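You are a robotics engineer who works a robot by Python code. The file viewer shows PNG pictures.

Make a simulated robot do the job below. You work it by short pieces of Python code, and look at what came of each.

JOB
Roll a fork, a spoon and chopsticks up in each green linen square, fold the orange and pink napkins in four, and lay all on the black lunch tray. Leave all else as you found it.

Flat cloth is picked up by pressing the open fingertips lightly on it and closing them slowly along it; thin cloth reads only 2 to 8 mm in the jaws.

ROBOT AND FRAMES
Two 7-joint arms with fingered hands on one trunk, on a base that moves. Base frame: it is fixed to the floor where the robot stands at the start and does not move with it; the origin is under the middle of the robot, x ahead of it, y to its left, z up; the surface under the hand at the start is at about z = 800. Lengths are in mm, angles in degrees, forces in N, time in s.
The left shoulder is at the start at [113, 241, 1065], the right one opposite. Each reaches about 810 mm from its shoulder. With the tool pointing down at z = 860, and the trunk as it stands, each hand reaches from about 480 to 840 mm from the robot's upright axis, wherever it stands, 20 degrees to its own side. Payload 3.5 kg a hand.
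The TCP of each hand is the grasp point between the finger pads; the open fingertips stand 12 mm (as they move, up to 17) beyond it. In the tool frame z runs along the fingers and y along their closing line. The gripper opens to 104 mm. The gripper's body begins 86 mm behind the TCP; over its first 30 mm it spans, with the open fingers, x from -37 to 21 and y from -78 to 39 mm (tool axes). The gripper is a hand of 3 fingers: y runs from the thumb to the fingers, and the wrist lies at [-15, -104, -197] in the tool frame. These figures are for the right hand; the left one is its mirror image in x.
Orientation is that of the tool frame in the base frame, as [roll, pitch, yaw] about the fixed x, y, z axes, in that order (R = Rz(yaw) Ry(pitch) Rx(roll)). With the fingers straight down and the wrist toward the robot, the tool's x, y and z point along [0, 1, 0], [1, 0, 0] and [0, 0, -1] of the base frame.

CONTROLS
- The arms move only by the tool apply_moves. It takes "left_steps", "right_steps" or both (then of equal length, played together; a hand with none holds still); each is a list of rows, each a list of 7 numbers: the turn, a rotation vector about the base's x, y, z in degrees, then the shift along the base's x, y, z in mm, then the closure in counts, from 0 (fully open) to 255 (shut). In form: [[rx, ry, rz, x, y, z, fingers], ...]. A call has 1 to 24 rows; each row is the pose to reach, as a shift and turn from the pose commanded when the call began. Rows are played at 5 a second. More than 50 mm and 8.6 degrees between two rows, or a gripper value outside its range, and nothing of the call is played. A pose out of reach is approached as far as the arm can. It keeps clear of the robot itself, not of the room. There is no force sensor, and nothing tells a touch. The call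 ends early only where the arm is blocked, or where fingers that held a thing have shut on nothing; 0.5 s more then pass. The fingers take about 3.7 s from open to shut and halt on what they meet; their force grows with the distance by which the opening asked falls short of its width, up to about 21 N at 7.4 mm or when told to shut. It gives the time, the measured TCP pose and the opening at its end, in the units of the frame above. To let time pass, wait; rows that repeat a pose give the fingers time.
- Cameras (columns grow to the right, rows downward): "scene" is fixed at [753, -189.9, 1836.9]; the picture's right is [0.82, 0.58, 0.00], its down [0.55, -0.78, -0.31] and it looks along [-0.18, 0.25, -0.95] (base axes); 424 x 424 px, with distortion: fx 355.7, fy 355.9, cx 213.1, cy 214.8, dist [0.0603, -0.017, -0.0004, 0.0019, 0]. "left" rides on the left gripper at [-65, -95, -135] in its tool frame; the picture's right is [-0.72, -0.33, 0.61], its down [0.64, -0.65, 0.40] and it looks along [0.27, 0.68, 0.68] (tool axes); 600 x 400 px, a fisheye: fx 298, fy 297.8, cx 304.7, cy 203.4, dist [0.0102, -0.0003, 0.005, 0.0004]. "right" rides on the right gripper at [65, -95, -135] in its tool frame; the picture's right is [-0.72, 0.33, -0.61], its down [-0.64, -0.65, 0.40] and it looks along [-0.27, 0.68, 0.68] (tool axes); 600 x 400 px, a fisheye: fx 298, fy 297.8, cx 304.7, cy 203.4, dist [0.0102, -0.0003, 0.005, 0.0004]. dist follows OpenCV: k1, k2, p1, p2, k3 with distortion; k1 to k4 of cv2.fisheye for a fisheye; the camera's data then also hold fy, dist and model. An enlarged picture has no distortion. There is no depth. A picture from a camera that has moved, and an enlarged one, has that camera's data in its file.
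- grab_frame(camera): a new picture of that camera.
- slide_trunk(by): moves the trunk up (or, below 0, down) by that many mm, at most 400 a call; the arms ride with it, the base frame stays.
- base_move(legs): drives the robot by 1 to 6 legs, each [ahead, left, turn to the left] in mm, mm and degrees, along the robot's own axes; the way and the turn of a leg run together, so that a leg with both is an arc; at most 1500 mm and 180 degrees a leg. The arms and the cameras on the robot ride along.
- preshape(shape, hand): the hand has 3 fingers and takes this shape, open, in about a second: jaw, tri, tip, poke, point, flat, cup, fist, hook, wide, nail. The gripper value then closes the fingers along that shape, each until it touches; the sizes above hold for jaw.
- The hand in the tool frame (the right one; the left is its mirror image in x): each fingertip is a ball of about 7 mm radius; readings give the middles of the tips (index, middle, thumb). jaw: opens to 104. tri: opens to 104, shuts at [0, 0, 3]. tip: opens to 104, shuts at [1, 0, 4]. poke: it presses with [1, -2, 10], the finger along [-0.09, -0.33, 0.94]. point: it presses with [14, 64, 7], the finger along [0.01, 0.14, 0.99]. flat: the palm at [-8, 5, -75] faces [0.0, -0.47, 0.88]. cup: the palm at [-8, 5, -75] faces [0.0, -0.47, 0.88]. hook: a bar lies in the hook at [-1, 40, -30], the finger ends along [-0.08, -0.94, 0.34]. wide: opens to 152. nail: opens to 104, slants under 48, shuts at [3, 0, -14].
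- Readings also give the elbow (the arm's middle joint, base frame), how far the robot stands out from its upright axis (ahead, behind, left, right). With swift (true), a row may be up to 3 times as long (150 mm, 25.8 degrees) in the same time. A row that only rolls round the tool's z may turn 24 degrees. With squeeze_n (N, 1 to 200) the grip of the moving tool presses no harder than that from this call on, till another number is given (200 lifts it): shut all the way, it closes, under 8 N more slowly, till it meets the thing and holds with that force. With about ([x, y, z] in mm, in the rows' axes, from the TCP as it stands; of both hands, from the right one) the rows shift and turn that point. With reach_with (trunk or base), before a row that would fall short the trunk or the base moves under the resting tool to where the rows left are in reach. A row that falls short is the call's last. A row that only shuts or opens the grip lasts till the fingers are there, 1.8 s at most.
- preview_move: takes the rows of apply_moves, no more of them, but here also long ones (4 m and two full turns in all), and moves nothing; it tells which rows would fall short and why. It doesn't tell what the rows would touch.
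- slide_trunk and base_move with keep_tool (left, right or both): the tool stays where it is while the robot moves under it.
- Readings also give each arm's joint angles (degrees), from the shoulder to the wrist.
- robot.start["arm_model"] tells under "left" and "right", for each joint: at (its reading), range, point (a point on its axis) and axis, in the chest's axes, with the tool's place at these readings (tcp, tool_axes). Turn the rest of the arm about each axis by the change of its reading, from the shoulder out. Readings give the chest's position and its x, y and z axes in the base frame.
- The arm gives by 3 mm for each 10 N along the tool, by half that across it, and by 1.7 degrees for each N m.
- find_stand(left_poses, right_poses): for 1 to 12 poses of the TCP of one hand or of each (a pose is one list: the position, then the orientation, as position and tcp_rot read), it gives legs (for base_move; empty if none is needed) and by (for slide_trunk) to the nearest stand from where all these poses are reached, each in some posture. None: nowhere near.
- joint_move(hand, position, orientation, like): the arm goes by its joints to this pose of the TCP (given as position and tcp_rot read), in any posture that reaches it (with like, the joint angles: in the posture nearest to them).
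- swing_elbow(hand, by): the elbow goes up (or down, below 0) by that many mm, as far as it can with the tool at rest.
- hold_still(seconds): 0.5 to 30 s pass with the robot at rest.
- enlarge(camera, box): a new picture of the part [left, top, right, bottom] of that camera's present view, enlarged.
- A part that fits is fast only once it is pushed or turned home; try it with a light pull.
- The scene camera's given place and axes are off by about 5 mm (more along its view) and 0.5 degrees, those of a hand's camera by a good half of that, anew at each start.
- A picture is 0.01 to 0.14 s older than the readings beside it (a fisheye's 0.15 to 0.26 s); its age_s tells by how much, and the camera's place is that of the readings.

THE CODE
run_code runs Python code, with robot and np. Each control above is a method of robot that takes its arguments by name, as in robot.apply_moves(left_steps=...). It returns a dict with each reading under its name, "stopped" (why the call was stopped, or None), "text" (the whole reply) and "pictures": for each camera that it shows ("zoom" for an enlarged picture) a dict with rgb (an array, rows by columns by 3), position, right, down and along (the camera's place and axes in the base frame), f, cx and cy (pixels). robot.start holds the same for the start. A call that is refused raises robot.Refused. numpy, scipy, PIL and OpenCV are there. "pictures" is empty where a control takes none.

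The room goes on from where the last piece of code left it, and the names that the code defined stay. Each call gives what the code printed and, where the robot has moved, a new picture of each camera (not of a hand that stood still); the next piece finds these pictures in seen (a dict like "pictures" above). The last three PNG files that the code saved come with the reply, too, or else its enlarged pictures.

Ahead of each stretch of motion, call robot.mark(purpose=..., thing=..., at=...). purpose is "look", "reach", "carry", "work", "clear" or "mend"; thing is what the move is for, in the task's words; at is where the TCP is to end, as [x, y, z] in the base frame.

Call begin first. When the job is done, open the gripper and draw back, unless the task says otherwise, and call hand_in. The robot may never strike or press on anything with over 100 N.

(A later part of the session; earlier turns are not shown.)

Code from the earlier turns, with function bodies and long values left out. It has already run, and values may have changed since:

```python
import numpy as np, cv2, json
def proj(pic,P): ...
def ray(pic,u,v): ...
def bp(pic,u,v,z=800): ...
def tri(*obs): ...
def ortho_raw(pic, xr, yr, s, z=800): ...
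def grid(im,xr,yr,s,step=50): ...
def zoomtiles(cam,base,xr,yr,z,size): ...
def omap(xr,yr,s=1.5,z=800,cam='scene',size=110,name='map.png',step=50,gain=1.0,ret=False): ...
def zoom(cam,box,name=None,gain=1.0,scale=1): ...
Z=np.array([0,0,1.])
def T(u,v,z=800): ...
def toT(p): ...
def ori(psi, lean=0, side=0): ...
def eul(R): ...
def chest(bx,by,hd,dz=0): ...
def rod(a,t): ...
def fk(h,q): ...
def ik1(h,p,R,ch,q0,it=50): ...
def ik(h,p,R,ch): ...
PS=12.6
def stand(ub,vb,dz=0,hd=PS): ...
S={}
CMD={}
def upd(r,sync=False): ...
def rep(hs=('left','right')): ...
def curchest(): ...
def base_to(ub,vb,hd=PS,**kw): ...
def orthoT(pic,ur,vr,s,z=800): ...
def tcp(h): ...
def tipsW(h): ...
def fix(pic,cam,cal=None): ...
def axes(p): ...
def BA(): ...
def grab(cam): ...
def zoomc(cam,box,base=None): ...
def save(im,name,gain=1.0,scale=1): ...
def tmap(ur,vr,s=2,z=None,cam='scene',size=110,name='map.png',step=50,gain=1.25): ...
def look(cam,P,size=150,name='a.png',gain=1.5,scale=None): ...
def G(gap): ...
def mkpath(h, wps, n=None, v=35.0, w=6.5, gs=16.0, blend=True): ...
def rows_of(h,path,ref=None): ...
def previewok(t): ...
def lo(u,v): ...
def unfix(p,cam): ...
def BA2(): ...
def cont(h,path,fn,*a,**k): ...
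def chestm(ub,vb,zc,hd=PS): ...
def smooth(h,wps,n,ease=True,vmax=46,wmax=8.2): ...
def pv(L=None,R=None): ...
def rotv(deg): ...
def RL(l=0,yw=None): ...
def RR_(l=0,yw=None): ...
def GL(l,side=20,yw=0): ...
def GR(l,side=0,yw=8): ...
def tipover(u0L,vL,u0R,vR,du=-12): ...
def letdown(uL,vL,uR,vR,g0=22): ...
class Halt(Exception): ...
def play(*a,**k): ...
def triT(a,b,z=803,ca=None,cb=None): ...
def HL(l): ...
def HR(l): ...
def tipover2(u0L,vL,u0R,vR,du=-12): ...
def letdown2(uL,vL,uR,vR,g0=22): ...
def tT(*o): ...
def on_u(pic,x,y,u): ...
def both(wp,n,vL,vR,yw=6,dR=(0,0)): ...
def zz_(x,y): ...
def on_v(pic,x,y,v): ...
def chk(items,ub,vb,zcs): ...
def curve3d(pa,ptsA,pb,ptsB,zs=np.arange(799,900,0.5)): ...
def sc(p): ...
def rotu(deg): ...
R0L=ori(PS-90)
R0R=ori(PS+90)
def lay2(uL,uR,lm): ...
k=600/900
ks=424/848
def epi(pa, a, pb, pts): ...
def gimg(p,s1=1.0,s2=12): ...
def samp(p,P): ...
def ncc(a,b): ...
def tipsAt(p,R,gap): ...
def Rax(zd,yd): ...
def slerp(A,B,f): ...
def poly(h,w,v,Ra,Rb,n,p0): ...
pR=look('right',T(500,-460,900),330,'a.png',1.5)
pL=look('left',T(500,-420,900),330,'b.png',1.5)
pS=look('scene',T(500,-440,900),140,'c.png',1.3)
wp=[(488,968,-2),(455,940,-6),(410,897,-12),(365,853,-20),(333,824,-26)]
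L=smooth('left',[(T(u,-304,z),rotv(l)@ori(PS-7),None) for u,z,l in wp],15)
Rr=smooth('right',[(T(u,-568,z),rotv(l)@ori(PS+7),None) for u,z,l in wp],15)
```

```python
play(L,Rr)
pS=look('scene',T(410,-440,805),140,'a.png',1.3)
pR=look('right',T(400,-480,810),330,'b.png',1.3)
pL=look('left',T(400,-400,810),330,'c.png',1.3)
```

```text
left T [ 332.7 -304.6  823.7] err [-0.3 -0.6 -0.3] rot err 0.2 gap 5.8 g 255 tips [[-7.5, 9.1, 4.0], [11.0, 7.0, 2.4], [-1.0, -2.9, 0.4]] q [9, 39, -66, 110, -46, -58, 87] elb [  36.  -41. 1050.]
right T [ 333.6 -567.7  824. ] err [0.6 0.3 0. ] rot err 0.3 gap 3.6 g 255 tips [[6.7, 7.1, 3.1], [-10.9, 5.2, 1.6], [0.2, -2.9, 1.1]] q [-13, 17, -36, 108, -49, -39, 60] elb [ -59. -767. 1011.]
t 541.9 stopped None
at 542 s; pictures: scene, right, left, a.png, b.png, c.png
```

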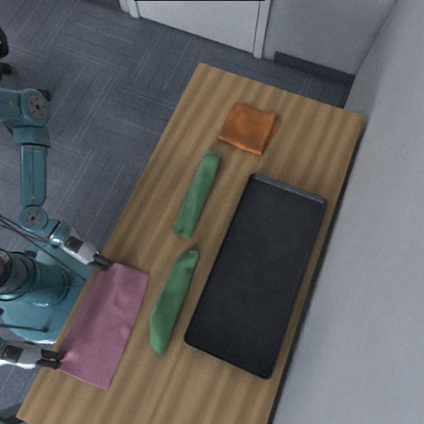

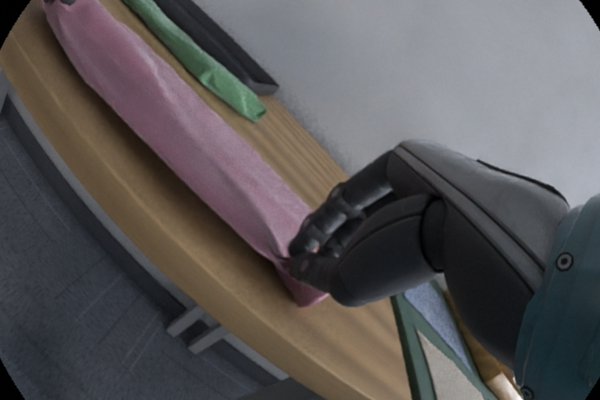

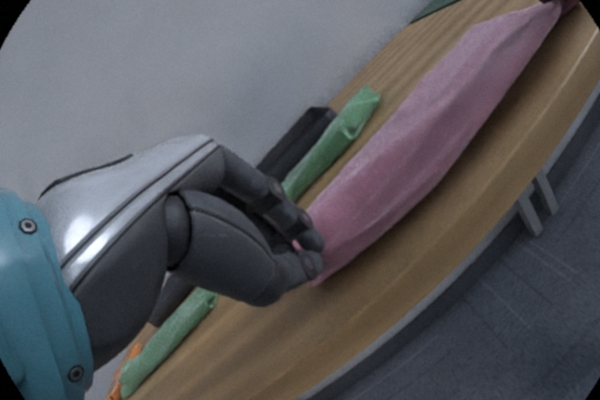

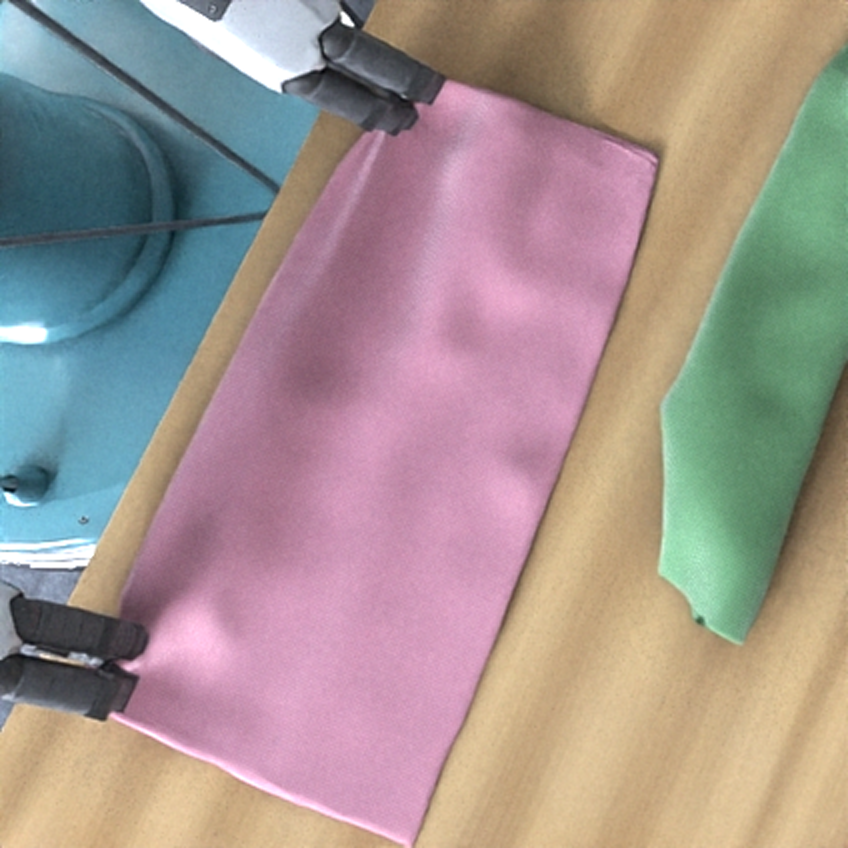

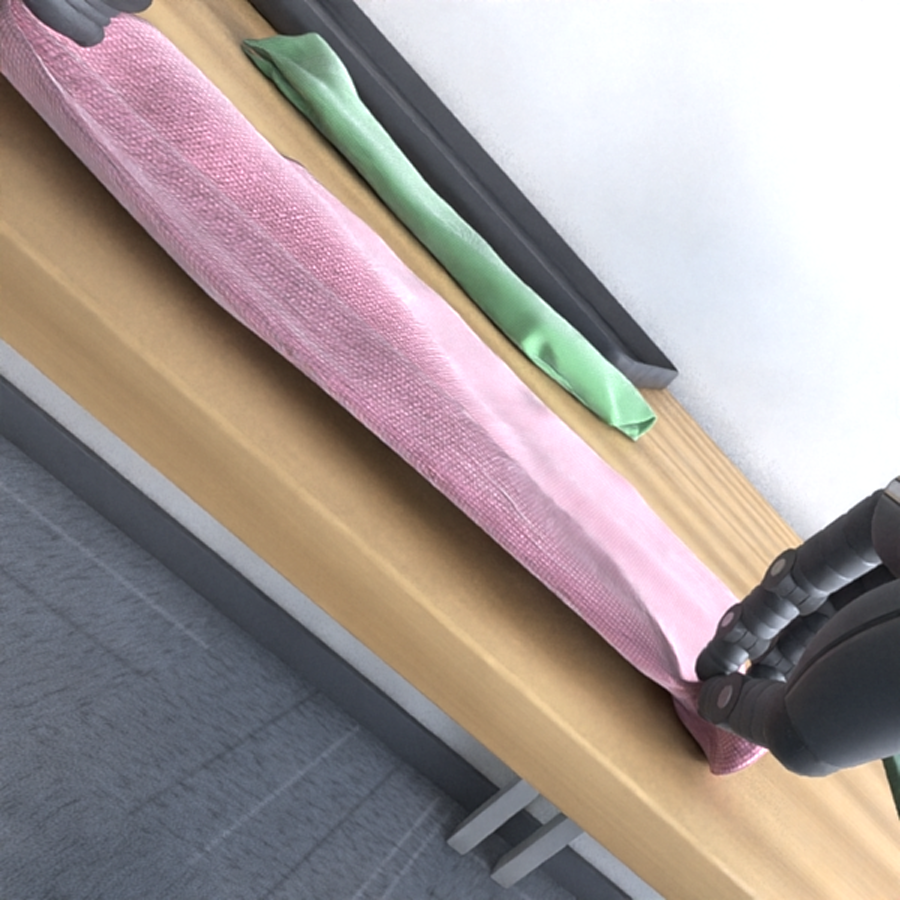

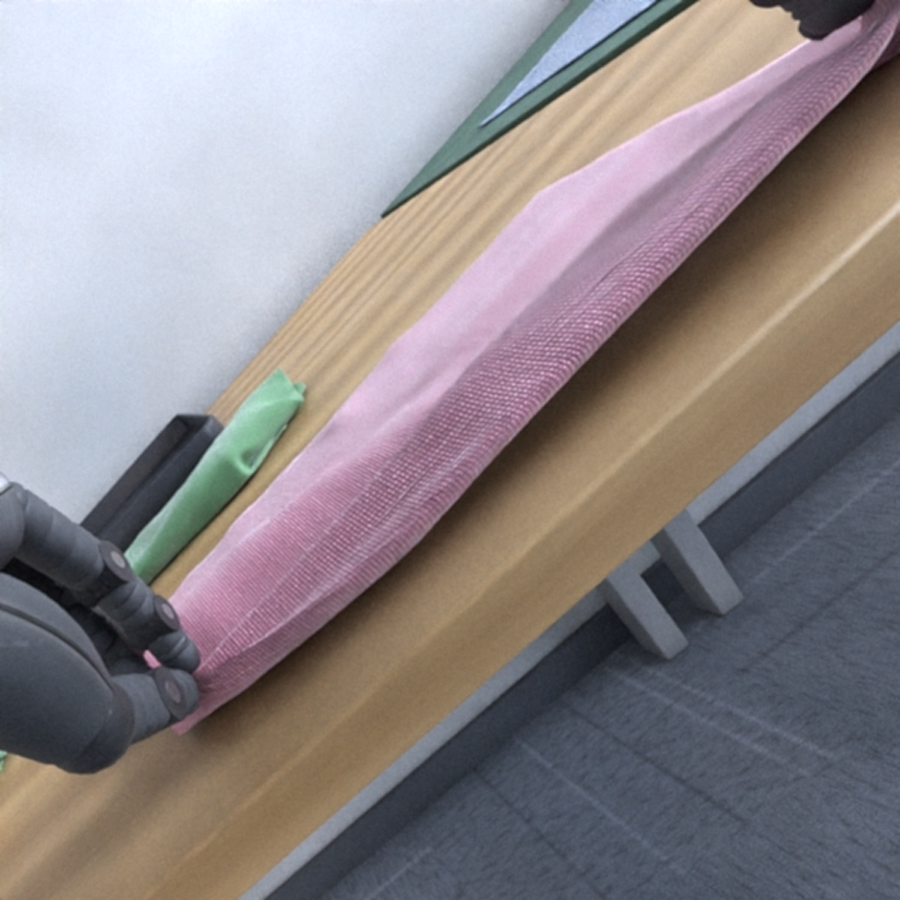

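```python
robot.mark(purpose='clear',thing='pink napkin',at=[float(x) for x in T(322,-568,850)])
L=mkpath('left',[(T(331,-304,824),None,G(15),3),(T(321,-304,836),None,G(28),3)])
Rr=mkpath('right',[(T(331,-568,824),None,G(15),3),(T(321,-568,836),None,G(28),3)])
play(L,Rr)
robot.mark(purpose='reach',thing='middle of the halved pink napkin',at=[float(x) for x in T(345,-440,808)])
L=smooth('left',[(T(335,-303,872),rotv(-20)@ori(PS-14),G(36)),(T(400,-320,905),rotv(-8)@ori(PS-45),G(42)),(T(445,-360,900),ori(PS-80),G(46))],13)
Rr=smooth('right',[(T(325,-568,872),rotv(-20)@ori(PS+14),G(36)),(T(335,-555,905),rotv(-8)@ori(PS+45),G(42)),(T(345,-525,900),ori(PS+80),G(46))],13)
n=max(len(L),len(Rr)); L+=[L[-1]]*(n-len(L)); Rr+=[Rr[-1]]*(n-len(Rr))
pv(L,Rr); play(L,Rr)
tmap((290,510),(-620,-260),2.5,z=803,cam='scene',size=110,name='a.png',step=20)
tmap((290,510),(-620,-260),2.5,z=803,cam='left',size=None,name='b.png',step=20,gain=1.4)
tmap((290,510),(-620,-260),2.5,z=803,cam='right',size=None,name='c.png',step=20,gain=1.4)
```

```text
left T [ 320.9 -304.3  835.6] err [-0.1 -0.3 -0.4] rot err 0.2 gap 28.8 g 186 tips [[-6.1, 21.0, 3.6], [10.9, 20.4, 3.8], [0.6, -21.7, 3.1]] q [8, 41, -66, 114, -46, -60, 86] elb [  29.  -35. 1054.]
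right T [ 321.1 -567.8  835.8] err [ 0.1  0.2 -0.2] rot err 0.2 gap 27.4 g 186 tips [[5.2, 20.7, 3.5], [-11.1, 21.2, 3.9], [-0.4, -22.1, 2.3]] q [-15, 18, -36, 112, -49, -41, 58] elb [ -70. -771. 1015.]
t 543.9 stopped None
every row is in reach
left T [ 445.5 -360.1  900. ] err [ 0.5 -0.1  0. ] rot err 0.3 gap 45.4 g 142 tips [[-6.5, 29.3, 3.7], [11.6, 29.7, 3.9], [0.1, -29.5, 2.3]] q [68, 32, -89, 78, 99, -44, -47] elb [ 245.  -75. 1183.]
right T [ 345.4 -525.   900.1] err [0.4 0.  0.1] rot err 0.2 gap 45.0 g 142 tips [[6.1, 30.9, 4.0], [-11.8, 30.5, 4.3], [-0.6, -31.0, 3.4]] q [40, 36, -60, 105, 65, -60, -28] elb [ 168. -849. 1099.]
t 547.0 stopped None
at 547 s; pictures: scene, right, left, a.png, b.png, c.png
```

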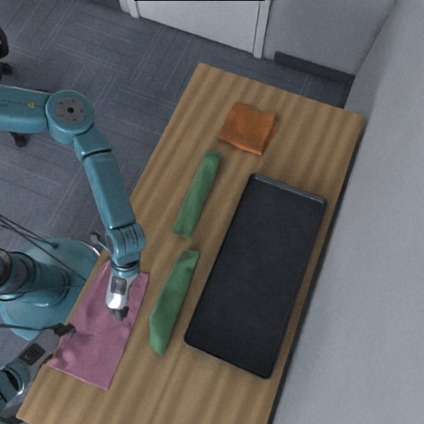

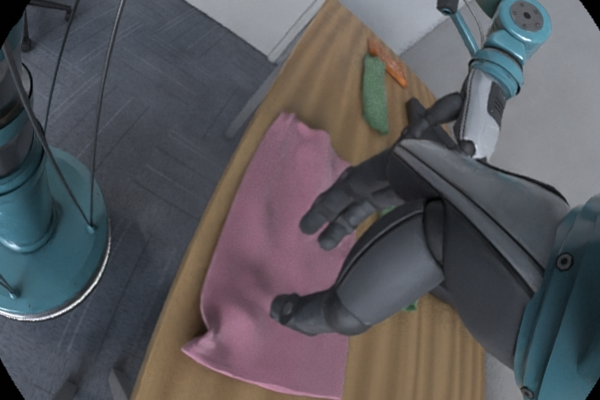

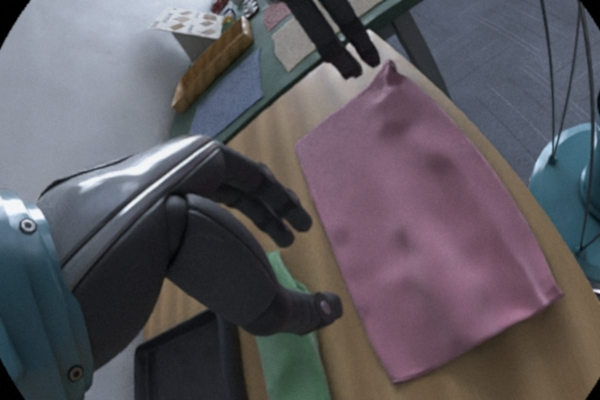

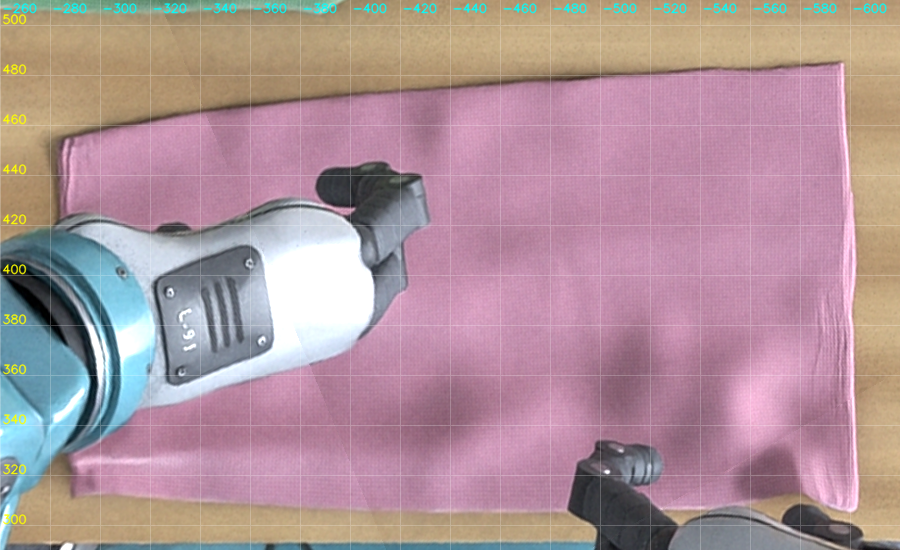

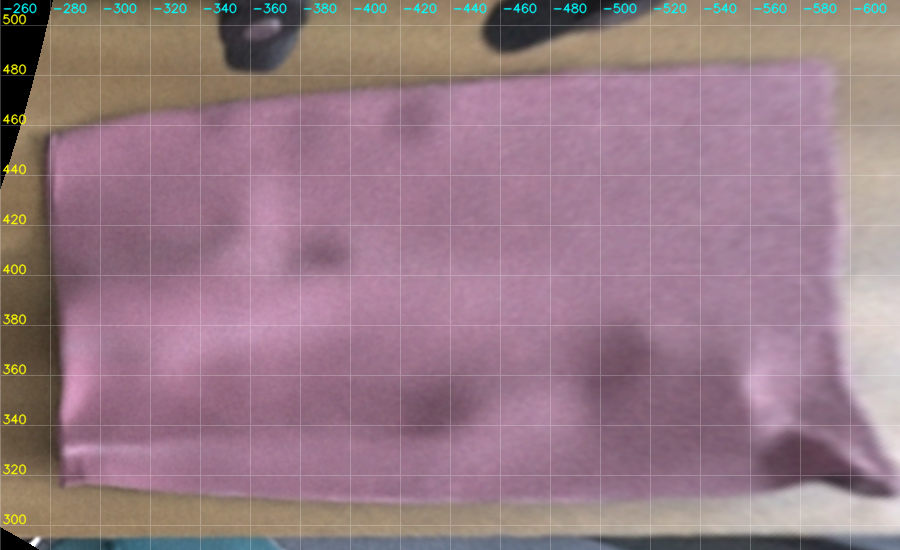

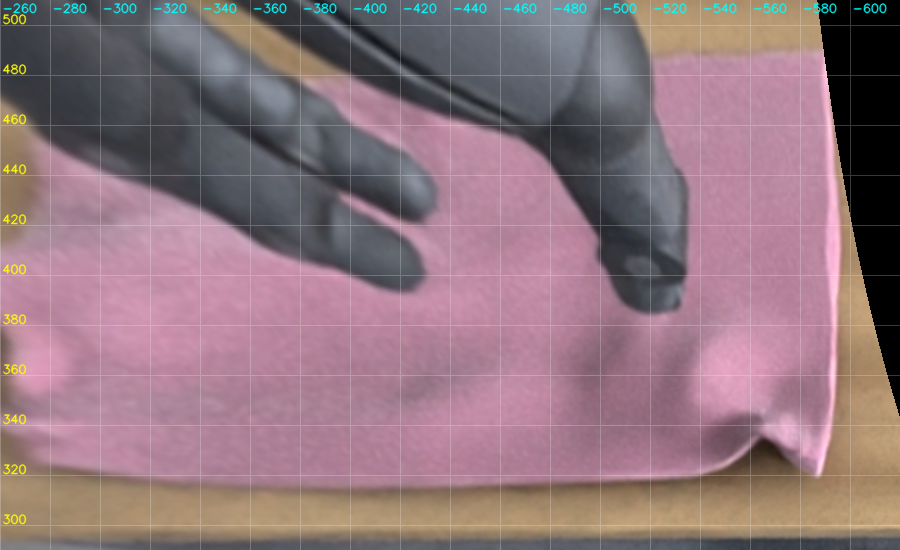

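```python
pS=look('scene',T(420,-597,803),50,'a.png',1.3)
pR=look('right',T(420,-597,803),150,'b.png',1.3)
pL=look('left',T(400,-285,803),200,'c.png',1.3)
```

```text
at 547 s; pictures: a.png, b.png, c.png
```

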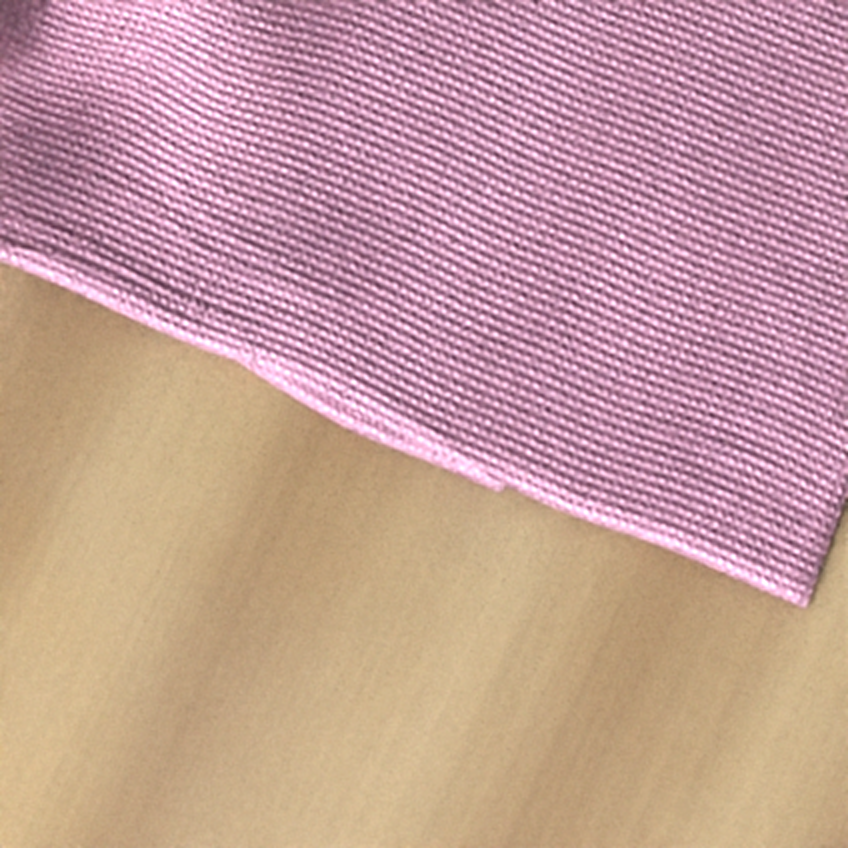

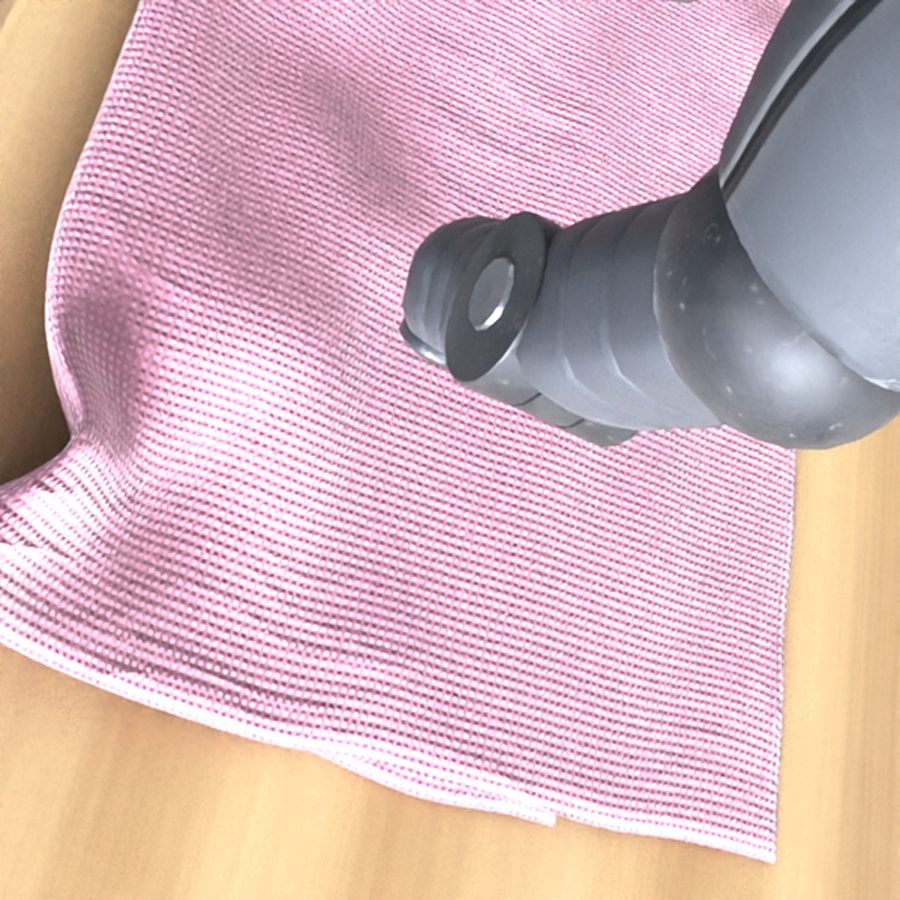

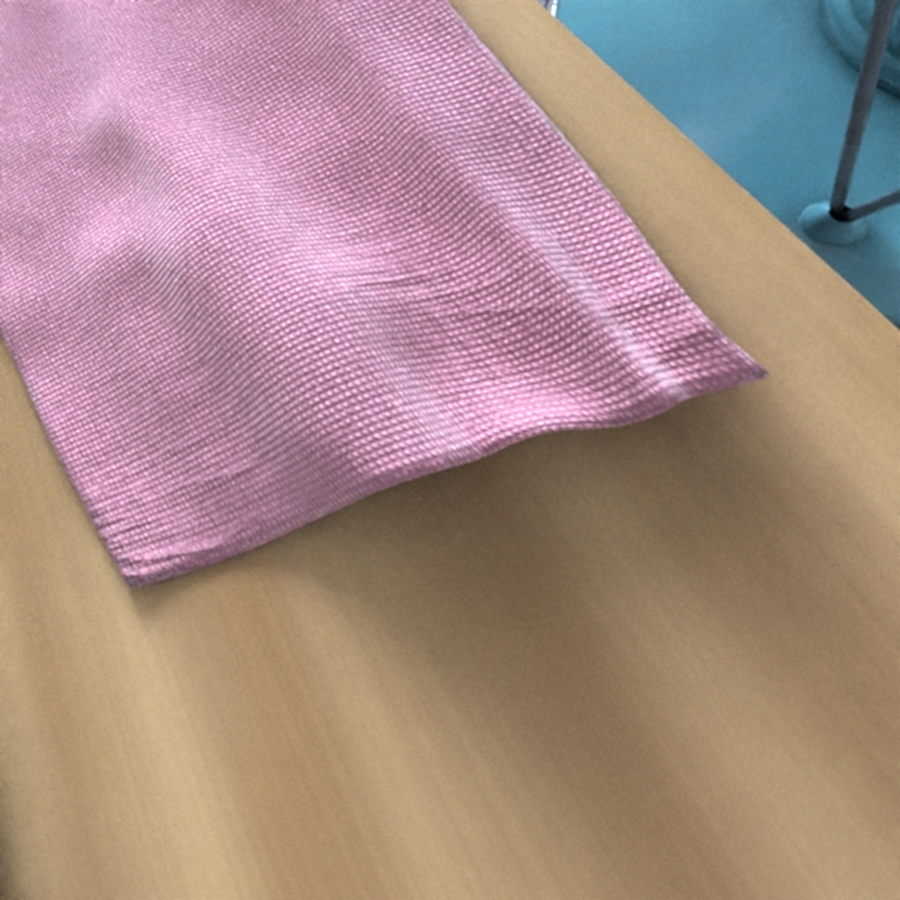

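```python
print('Q',np.round(toT(bp(pR,553*k,825*k,801)),1),'BR',np.round(toT(bp(pR,773*k,862*k,801)),1))
print('Q',np.round(toT(bp(pS,503*ks,490*ks,801)),1),'BR',np.round(toT(bp(pS,806*ks,606*ks,801)),1))
pS2=look('scene',T(450,-310,803),40,'a.png',1.4)
pL2=look('left',T(455,-310,803),80,'b.png',1.5)
pR2=look('right',T(380,-290,812),90,'c.png',1.4)
```

```text
Q [ 440.2 -595.   801. ] BR [ 492.3 -591.4  801. ]
Q [ 433.  -600.5  801. ] BR [ 484.8 -596.9  801. ]
at 547 s; pictures: a.png, b.png, c.png
```

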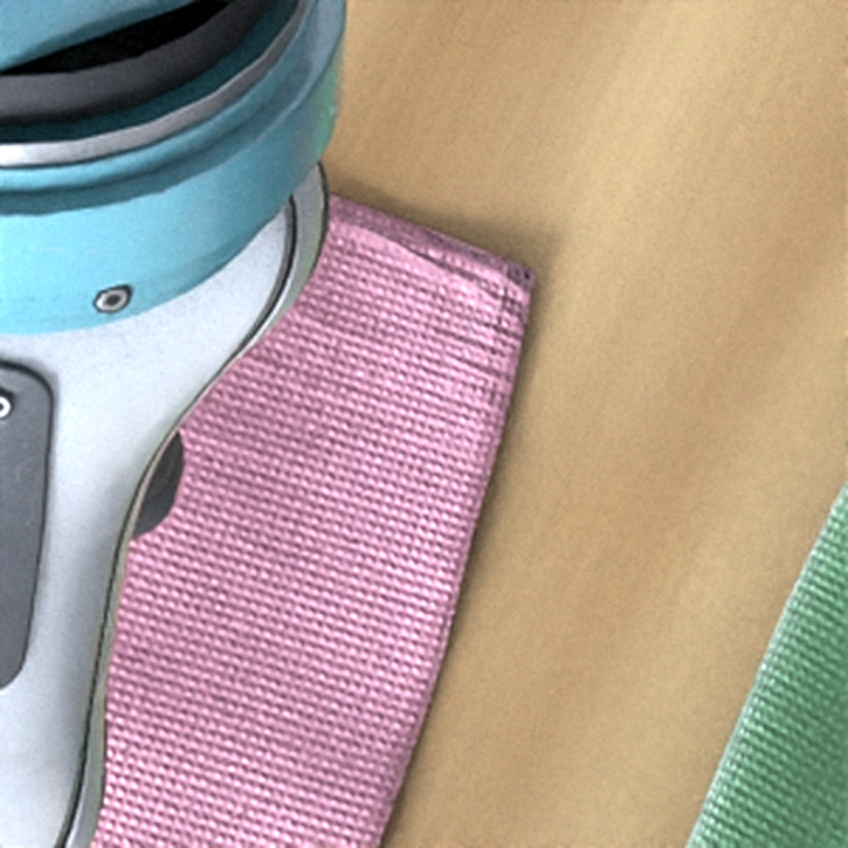

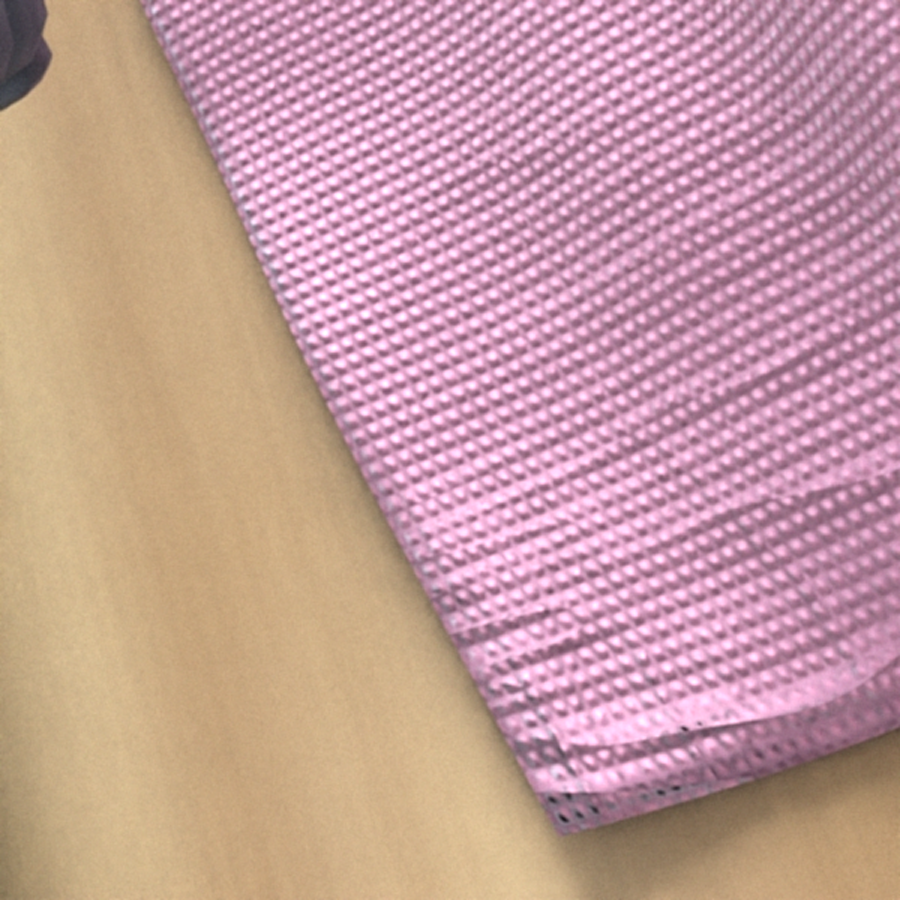

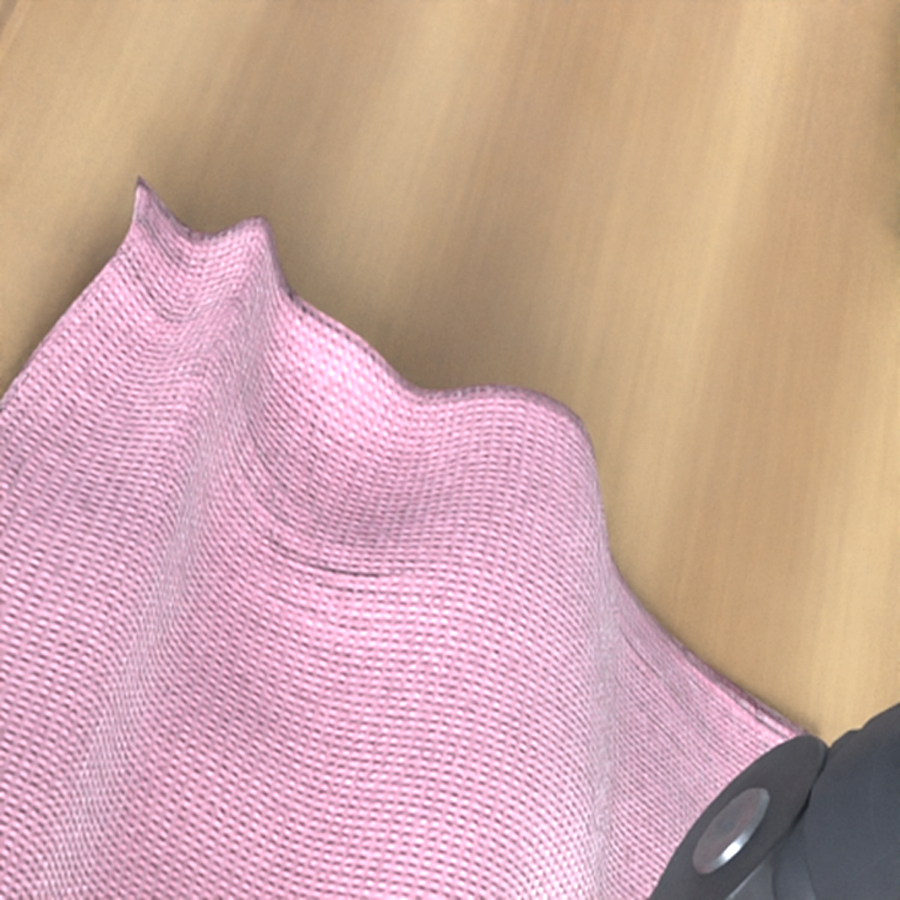

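```python
def pose2(A,B,roll,gap,hand='right'):
    # thumb tip at A, middle tip at B (T coords); roll>0 lifts the index
    c=(gap+13)/2+0.7; sg=1 if hand=='right' else -1
    a=np.array([0,-c,3.]); b=np.array([-11.2*sg,c,4.]); i=np.array([6.*sg,c,4.])
    e1=(b-a)/np.linalg.norm(b-a); e2=(i-a)-e1*((i-a)@e1); e2/=np.linalg.norm(e2); Mt=np.stack([e1,e2,np.cross(e1,e2)],1)
    Aw,Bw=T(*A),T(*B); f1=(Bw-Aw)/np.linalg.norm(Bw-Aw); h=np.cross(Z,f1)*sg; h/=np.linalg.norm(h)
    f2=h*np.cos(np.radians(roll))+np.cross(f1,h)*sg*np.sin(np.radians(roll)); 
    R=np.stack([f1,f2,np.cross(f1,f2)],1)@Mt.T
    return (Aw+Bw)/2-R@((a+b)/2),R
gp=59
for A,B,ro in[((483,-584,806),(478,-510,806),20),((431,-584,807),(437,-510,807),20),((431,-584,806),(437,-510,806),0)]:
    p_,R_=pose2(A,B,ro,gp); print(np.round(toT(p_),1),np.round(toT(R_[:,2]),2),tipsAt(p_,R_,gp).tolist())
    chk([('right',p_,R_)],-40,-454,[1300])
robot.mark(purpose='mend',thing='edge of the halved pink napkin',at=[float(x) for x in pose2((431,-584,807),(437,-510,807),20,gp)[0]])
p0,R0=pose2((483,-584,824),(478,-510,824),20,gp)
Rr=smooth('right',[(T(440,-545,880),slerp(CMD['right'][1],R0,0.7),G(55)),(p0,R0,G(gp))],9)
L=smooth('left',[(T(390,-355,900),ori(PS-85),G(46))],len(Rr))
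pv(L,Rr); play(L,Rr)
print(np.round([toT(t) for t in tipsW('right')],1))
pR=look('right',T(470,-560,803),220,'a.png',1.3)
```

```text
[ 476.6 -548.2  811.2] [-0.34 -0.01 -0.94] [[462.4, -513.3, 811.8], [477.9, -509.7, 806.0], [483.1, -584.3, 806.0]]
1300 r:e76/m18j4
[ 429.9 -547.6  812.2] [-0.34  0.04 -0.94] [[421.0, -511.0, 812.8], [437.0, -509.7, 807.0], [431.0, -584.3, 807.0]]
1300 r:e24/m5j4
[ 428.4 -547.4  809.5] [-0.    0.01 -1.  ] [[420.0, -510.9, 806.0], [437.0, -509.7, 806.0], [431.0, -584.3, 806.0]]
1300 r:e0/m42j2
right hand would fall short: row 6, 7, 8, 9 (row 6: the arm is stretched; short by 5.0 mm and 1.0 degrees; the last pose is in reach with the trunk moved by -200.0 mm; with reach_with the robot looks for a place from which the rows are in reach)
PREVIEW 0 9 right hand would fall short: row 6, 7, 8, 9 (row 6: the arm is stretched; short by 5.0 mm and 1.0 degrees; the last pose is in reach with the trunk moved by -200.0 mm; with reach_with the robot looks for a place from which the rows are in reach)
left fingertips at the last pose, as now bent (base frame): [[462.0, -292.0, 896.0], [478.0, -287.0, 896.0], [449.0, -233.0, 897.0]]
right fingertips at the last pose, as now bent (base frame): [[566.0, -407.0, 829.0], [581.0, -400.0, 824.0], [598.0, -459.0, 824.0]]
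Traceback (most recent call last):
  File "code231", line 18, in <module>
    pv(L,Rr); play(L,Rr)
              ~~~~^^^^^^
  File "code73", line 6, in play
    if r is None: raise Halt('stopped')
                  ^^^^^^^^^^^^^^^^^^^^^
Halt: stopped
at 547 s; pictures: scene
```

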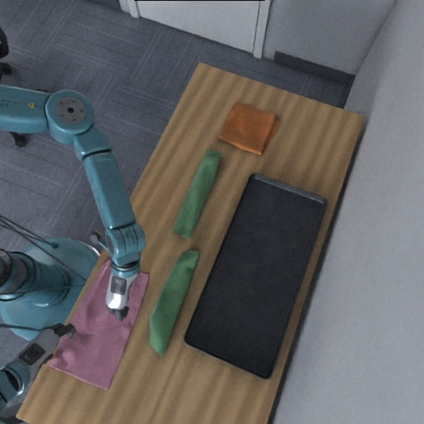

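```python
pa,Ra=pose2((483,-584,806),(478,-510,806),14,gp); pb,Rb=pose2((431,-584,806),(437,-510,806),0,gp)
items=[('right',pa,Ra),('right',pb,Rb),('left',T(360,-545,812),ori(PS-90,0,-10)),('left',T(305,-545,812),ori(PS-90,0,-10)),('left',T(425,-440,809),ori(PS-90)),('right',T(310,-440,809),ori(PS+90)),('right',T(350,-360,985),ori(PS+90)),('left',T(470,-360,985),ori(PS-90)),('left',T(470,-530,826),rotu(27)@R0L),('right',T(350,-530,826),rotu(27)@R0R)]
chk(items,-40,-454,[1220,1190,1160])
```

```text
1220 r:e0/m15j4 r:e0/m52j6 l:e0/m36j2 l:e0/m38j2 l:e0/m45j2 r:e0/m38j4 r:e0/m36j2 l:e0/m42j6 l:e0/m0j2 r:e0/m48j4
1190 r:e0/m30j6 r:e0/m51j6 l:e0/m37j2 l:e0/m34j4 l:e0/m47j2 r:e0/m32j4 r:e0/m36j2 l:e0/m40j6 l:e0/m8j2 r:e0/m40j4
1160 r:e0/m31j6 r:e0/m49j4 l:e0/m38j2 l:e0/m29j4 l:e0/m49j2 r:e0/m27j4 r:e0/m36j2 l:e0/m39j6 l:e0/m12j2 r:e0/m34j4
at 547 s; pictures: none, as the robot has not moved
```

```python
r=upd(robot.slide_trunk(by=-110,keep_tool='both'),True); print(S['chest position'],r['stopped'])
p0,R0=pose2((483,-584,822),(478,-510,822),14,gp)
Rr=smooth('right',[(T(440,-545,878),slerp(CMD['right'][1],R0,0.7),G(55)),(p0,R0,G(gp))],9)
L=smooth('left',[(T(390,-355,900),ori(PS-85),G(46))],len(Rr))
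pv(L,Rr); play(L,Rr)
print(np.round([toT(t) for t in tipsW('right')],1))
pR=look('right',T(470,-560,803),220,'a.png',1.3)
pL=look('left',T(475,-550,803),110,'b.png',1.3)
```

```text
[106.7, -439.5, 1190.9] None
every row is in reach
left T [ 389.6 -355.   899.3] err [-0.4 -0.  -0.7] rot err 0.1 gap 45.4 g 142 tips [[-6.5, 29.3, 3.7], [11.6, 29.7, 3.9], [0.1, -29.5, 2.3]] q [81, 46, -87, 110, 92, -52, -27] elb [ 248.  -13. 1124.]
right T [ 476.3 -548.   825.7] err [ 0.3  0.2 -1. ] rot err 0.4 gap 58.0 g 110 tips [[5.5, 35.7, 3.6], [-11.2, 36.6, 3.6], [-0.6, -36.5, 3.1]] q [69, 12, -56, 40, 93, -90, -78] elb [ 298. -729. 1055.]
t 551.5 stopped None
[[ 462.7 -514.4  825.5]
 [ 478.3 -509.8  821.6]
 [ 483.8 -583.5  820.5]]
at 552 s; pictures: scene, right, left, a.png, b.png
```

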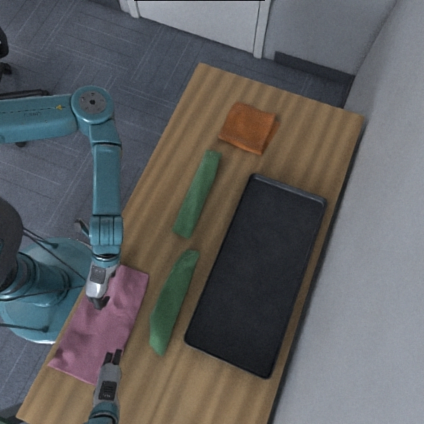

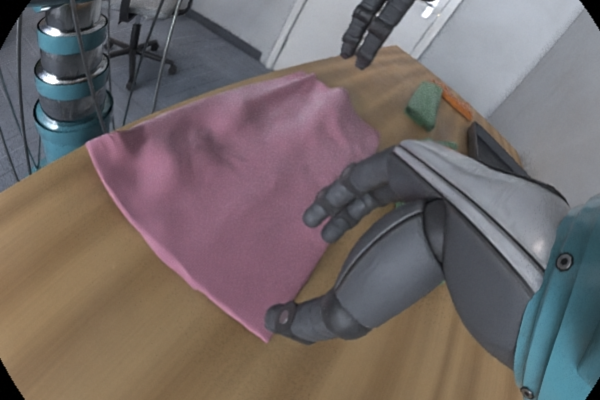

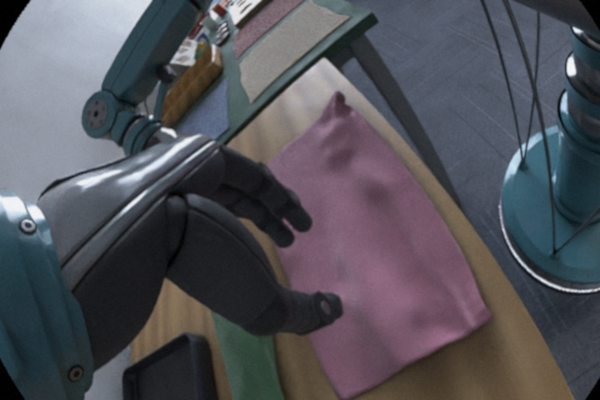

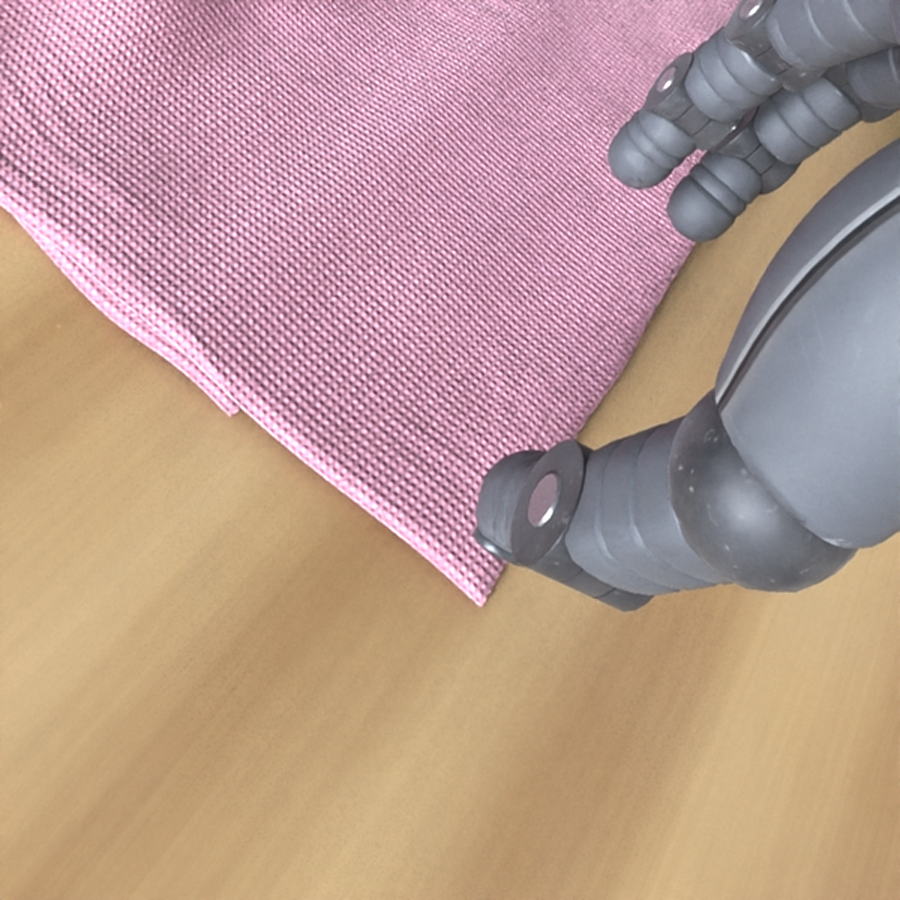

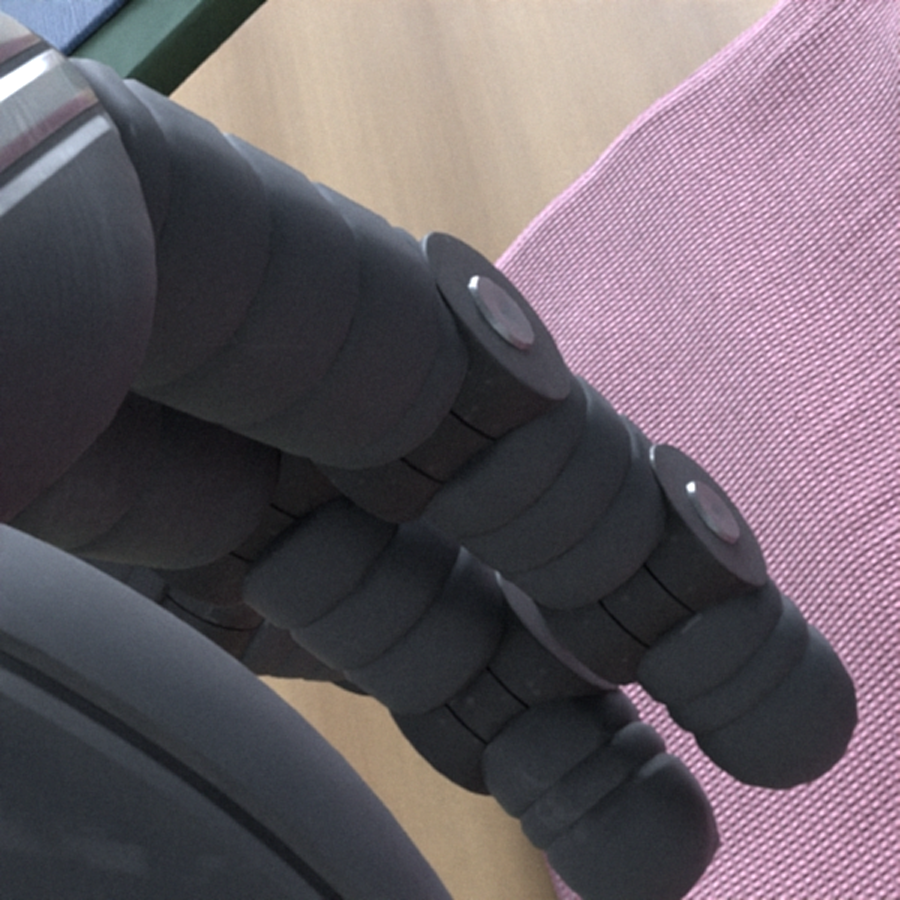

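```python
for a in[(482,606),(233,416),(580,432),(640,340),(692,248)]: print(a,np.round(toT(bp(pR,a[0]*k,a[1]*k,801.5)),1))
for t in tipsW('right'): print(np.round(proj(pR,t)/k))
```

```text
(482, 606) [ 492.  -592.   801.5]
(233, 416) [ 440.6 -595.3  801.5]
(580, 432) [ 489.7 -555.5  801.5]
(640, 340) [ 489.5 -529.4  801.5]
(692, 248) [ 487.8 -499.1  801.5]
[625. 158.]
[683. 204.]
[515. 496.]
at 552 s; pictures: none, as the robot has not moved
```

```python
wps=[pose2((483,-584,812),(479.5,-510,812),14,gp),pose2((483,-584,806.5),(479.5,-510,806),14,gp),pose2((432,-586,807),(438,-512,806.5),14,gp)]
Rr=mkpath('right',[(wps[0][0],wps[0][1],None,2),(wps[1][0],wps[1][1],None,2),(wps[2][0],wps[2][1],None,10)])
play(None,Rr)
print(np.round([toT(t) for t in tipsW('right')],1))
pR=look('right',T(400,-560,803),330,'a.png',1.3)
tmap((270,510),(-620,-260),2.5,z=803,cam='scene',size=110,name='b.png',step=20)
```

```text
right T [ 431.5 -548.7  813.7] err [1.1 0.8 2.2] rot err 0.4 gap 49.0 g 110 tips [[5.7, 29.4, 4.1], [-10.9, 32.1, 3.4], [-0.3, -32.2, 3.2]] q [58, 24, -56, 69, 92, -81, -59] elb [ 258. -793. 1017.]
t 554.8 stopped None
[[ 423.  -519.8  812.4]
 [ 439.  -515.8  809.2]
 [ 433.2 -580.7  809.1]]
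at 555 s; pictures: scene, right, a.png, b.png
```

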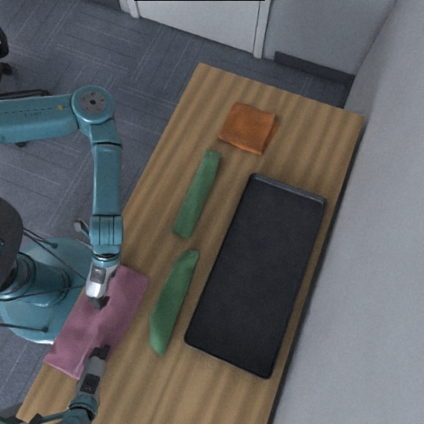

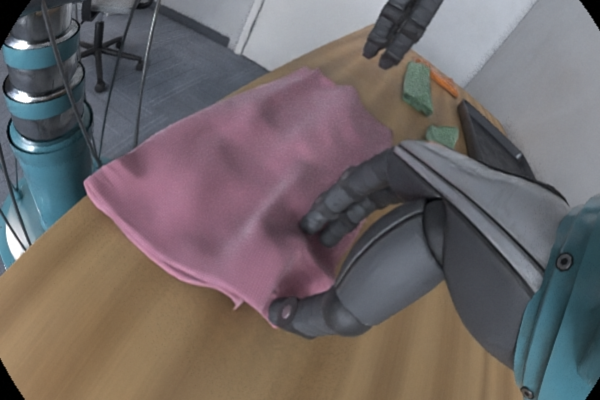

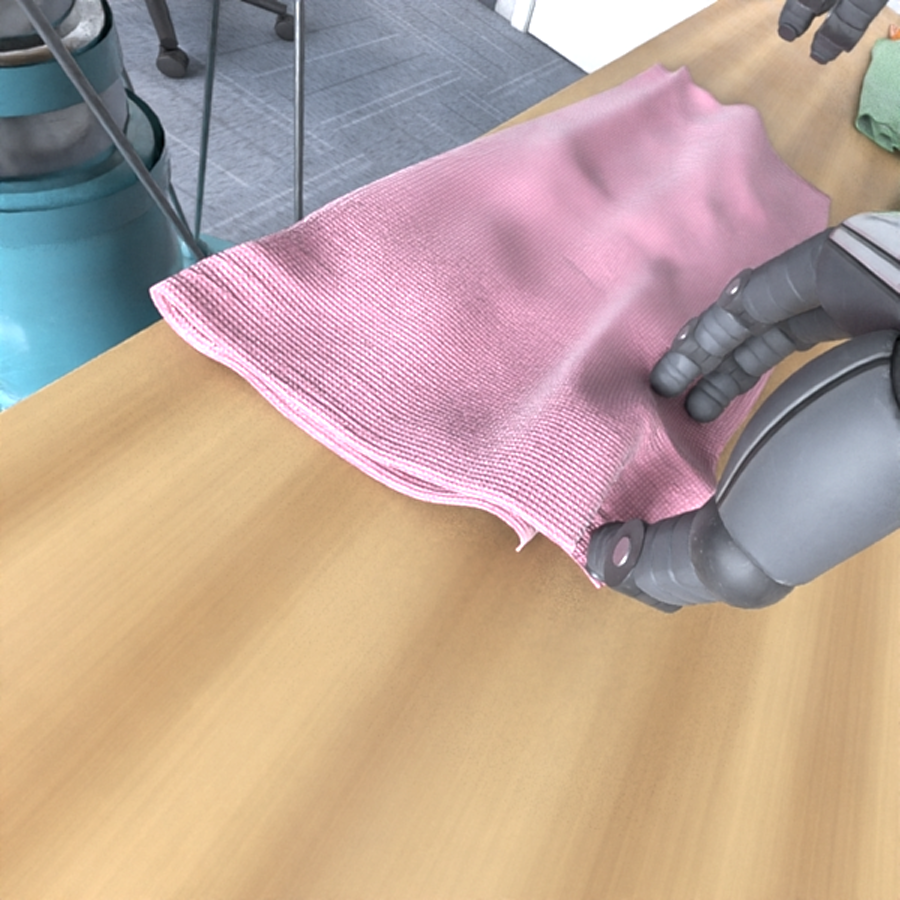

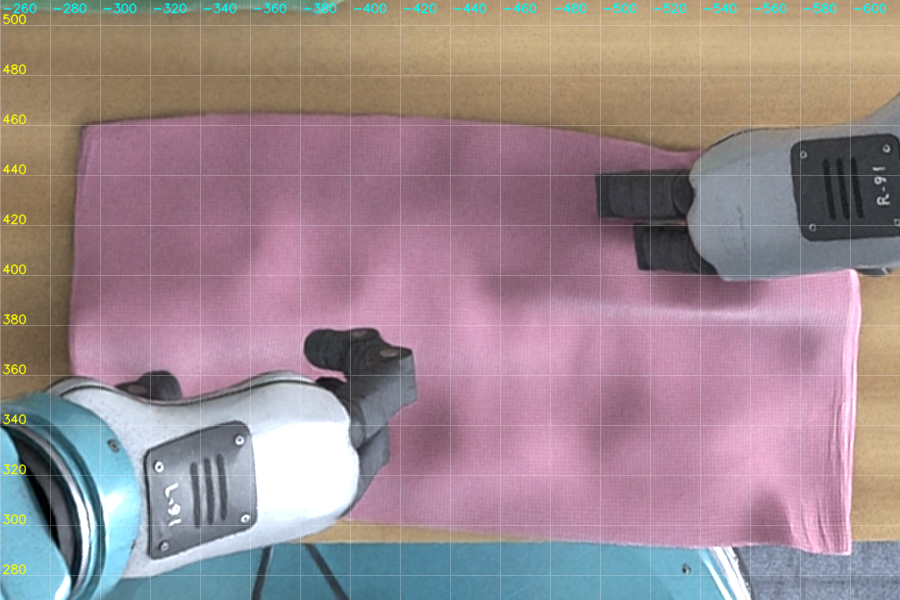

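```python
pR2=look('right',T(425,-590,805),110,'a.png',1.3)
for a in[(518,550),(598,588)]: print(a,np.round(toT(bp(pR,a[0]*k,a[1]*k,802)),1))
```

```text
(518, 550) [ 413.1 -592.   802. ]
(598, 588) [ 437.8 -588.9  802. ]
at 555 s; pictures: a.png
```

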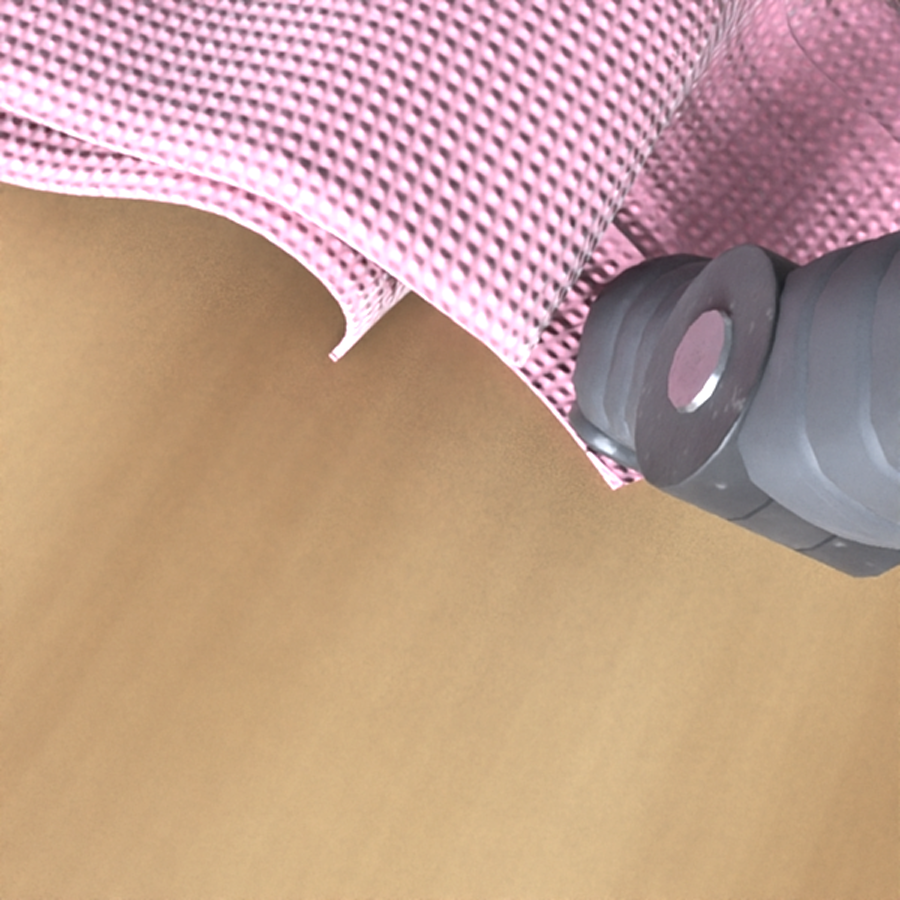

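```python
pb_,Rb_=pose2((494,-585,807),(490,-511,806.5),12,gp)
Rr=smooth('right',[(pb_,Rb_,None)],9)
RRo=ori(PS+90,-2)
Rr=cont('right',Rr,mkpath,[(pb_+12*Z,None,None,2),(T(480,-562,826),RRo,G(38),4)])
pv(None,Rr); play(None,Rr)
print(np.round([toT(t) for t in tipsW('right')],1))
pR=look('right',T(460,-570,803),220,'a.png',1.3)
tmap((270,520),(-620,-260),2.5,z=803,cam='scene',size=110,name='b.png',step=20)
```

```text
every row is in reach
right T [ 479.4 -561.6  825.9] err [-0.6  0.4 -0.1] rot err 0.5 gap 38.5 g 162 tips [[6.1, 26.3, 4.9], [-10.7, 26.1, 4.3], [0.2, -26.7, 3.5]] q [58, 28, -53, 74, 86, -72, -60] elb [ 252. -812. 1020.]
t 558.5 stopped None
[[ 473.1 -535.2  822. ]
 [ 489.9 -535.3  822.6]
 [ 479.4 -588.2  821.4]]
at 559 s; pictures: scene, right, a.png, b.png
```

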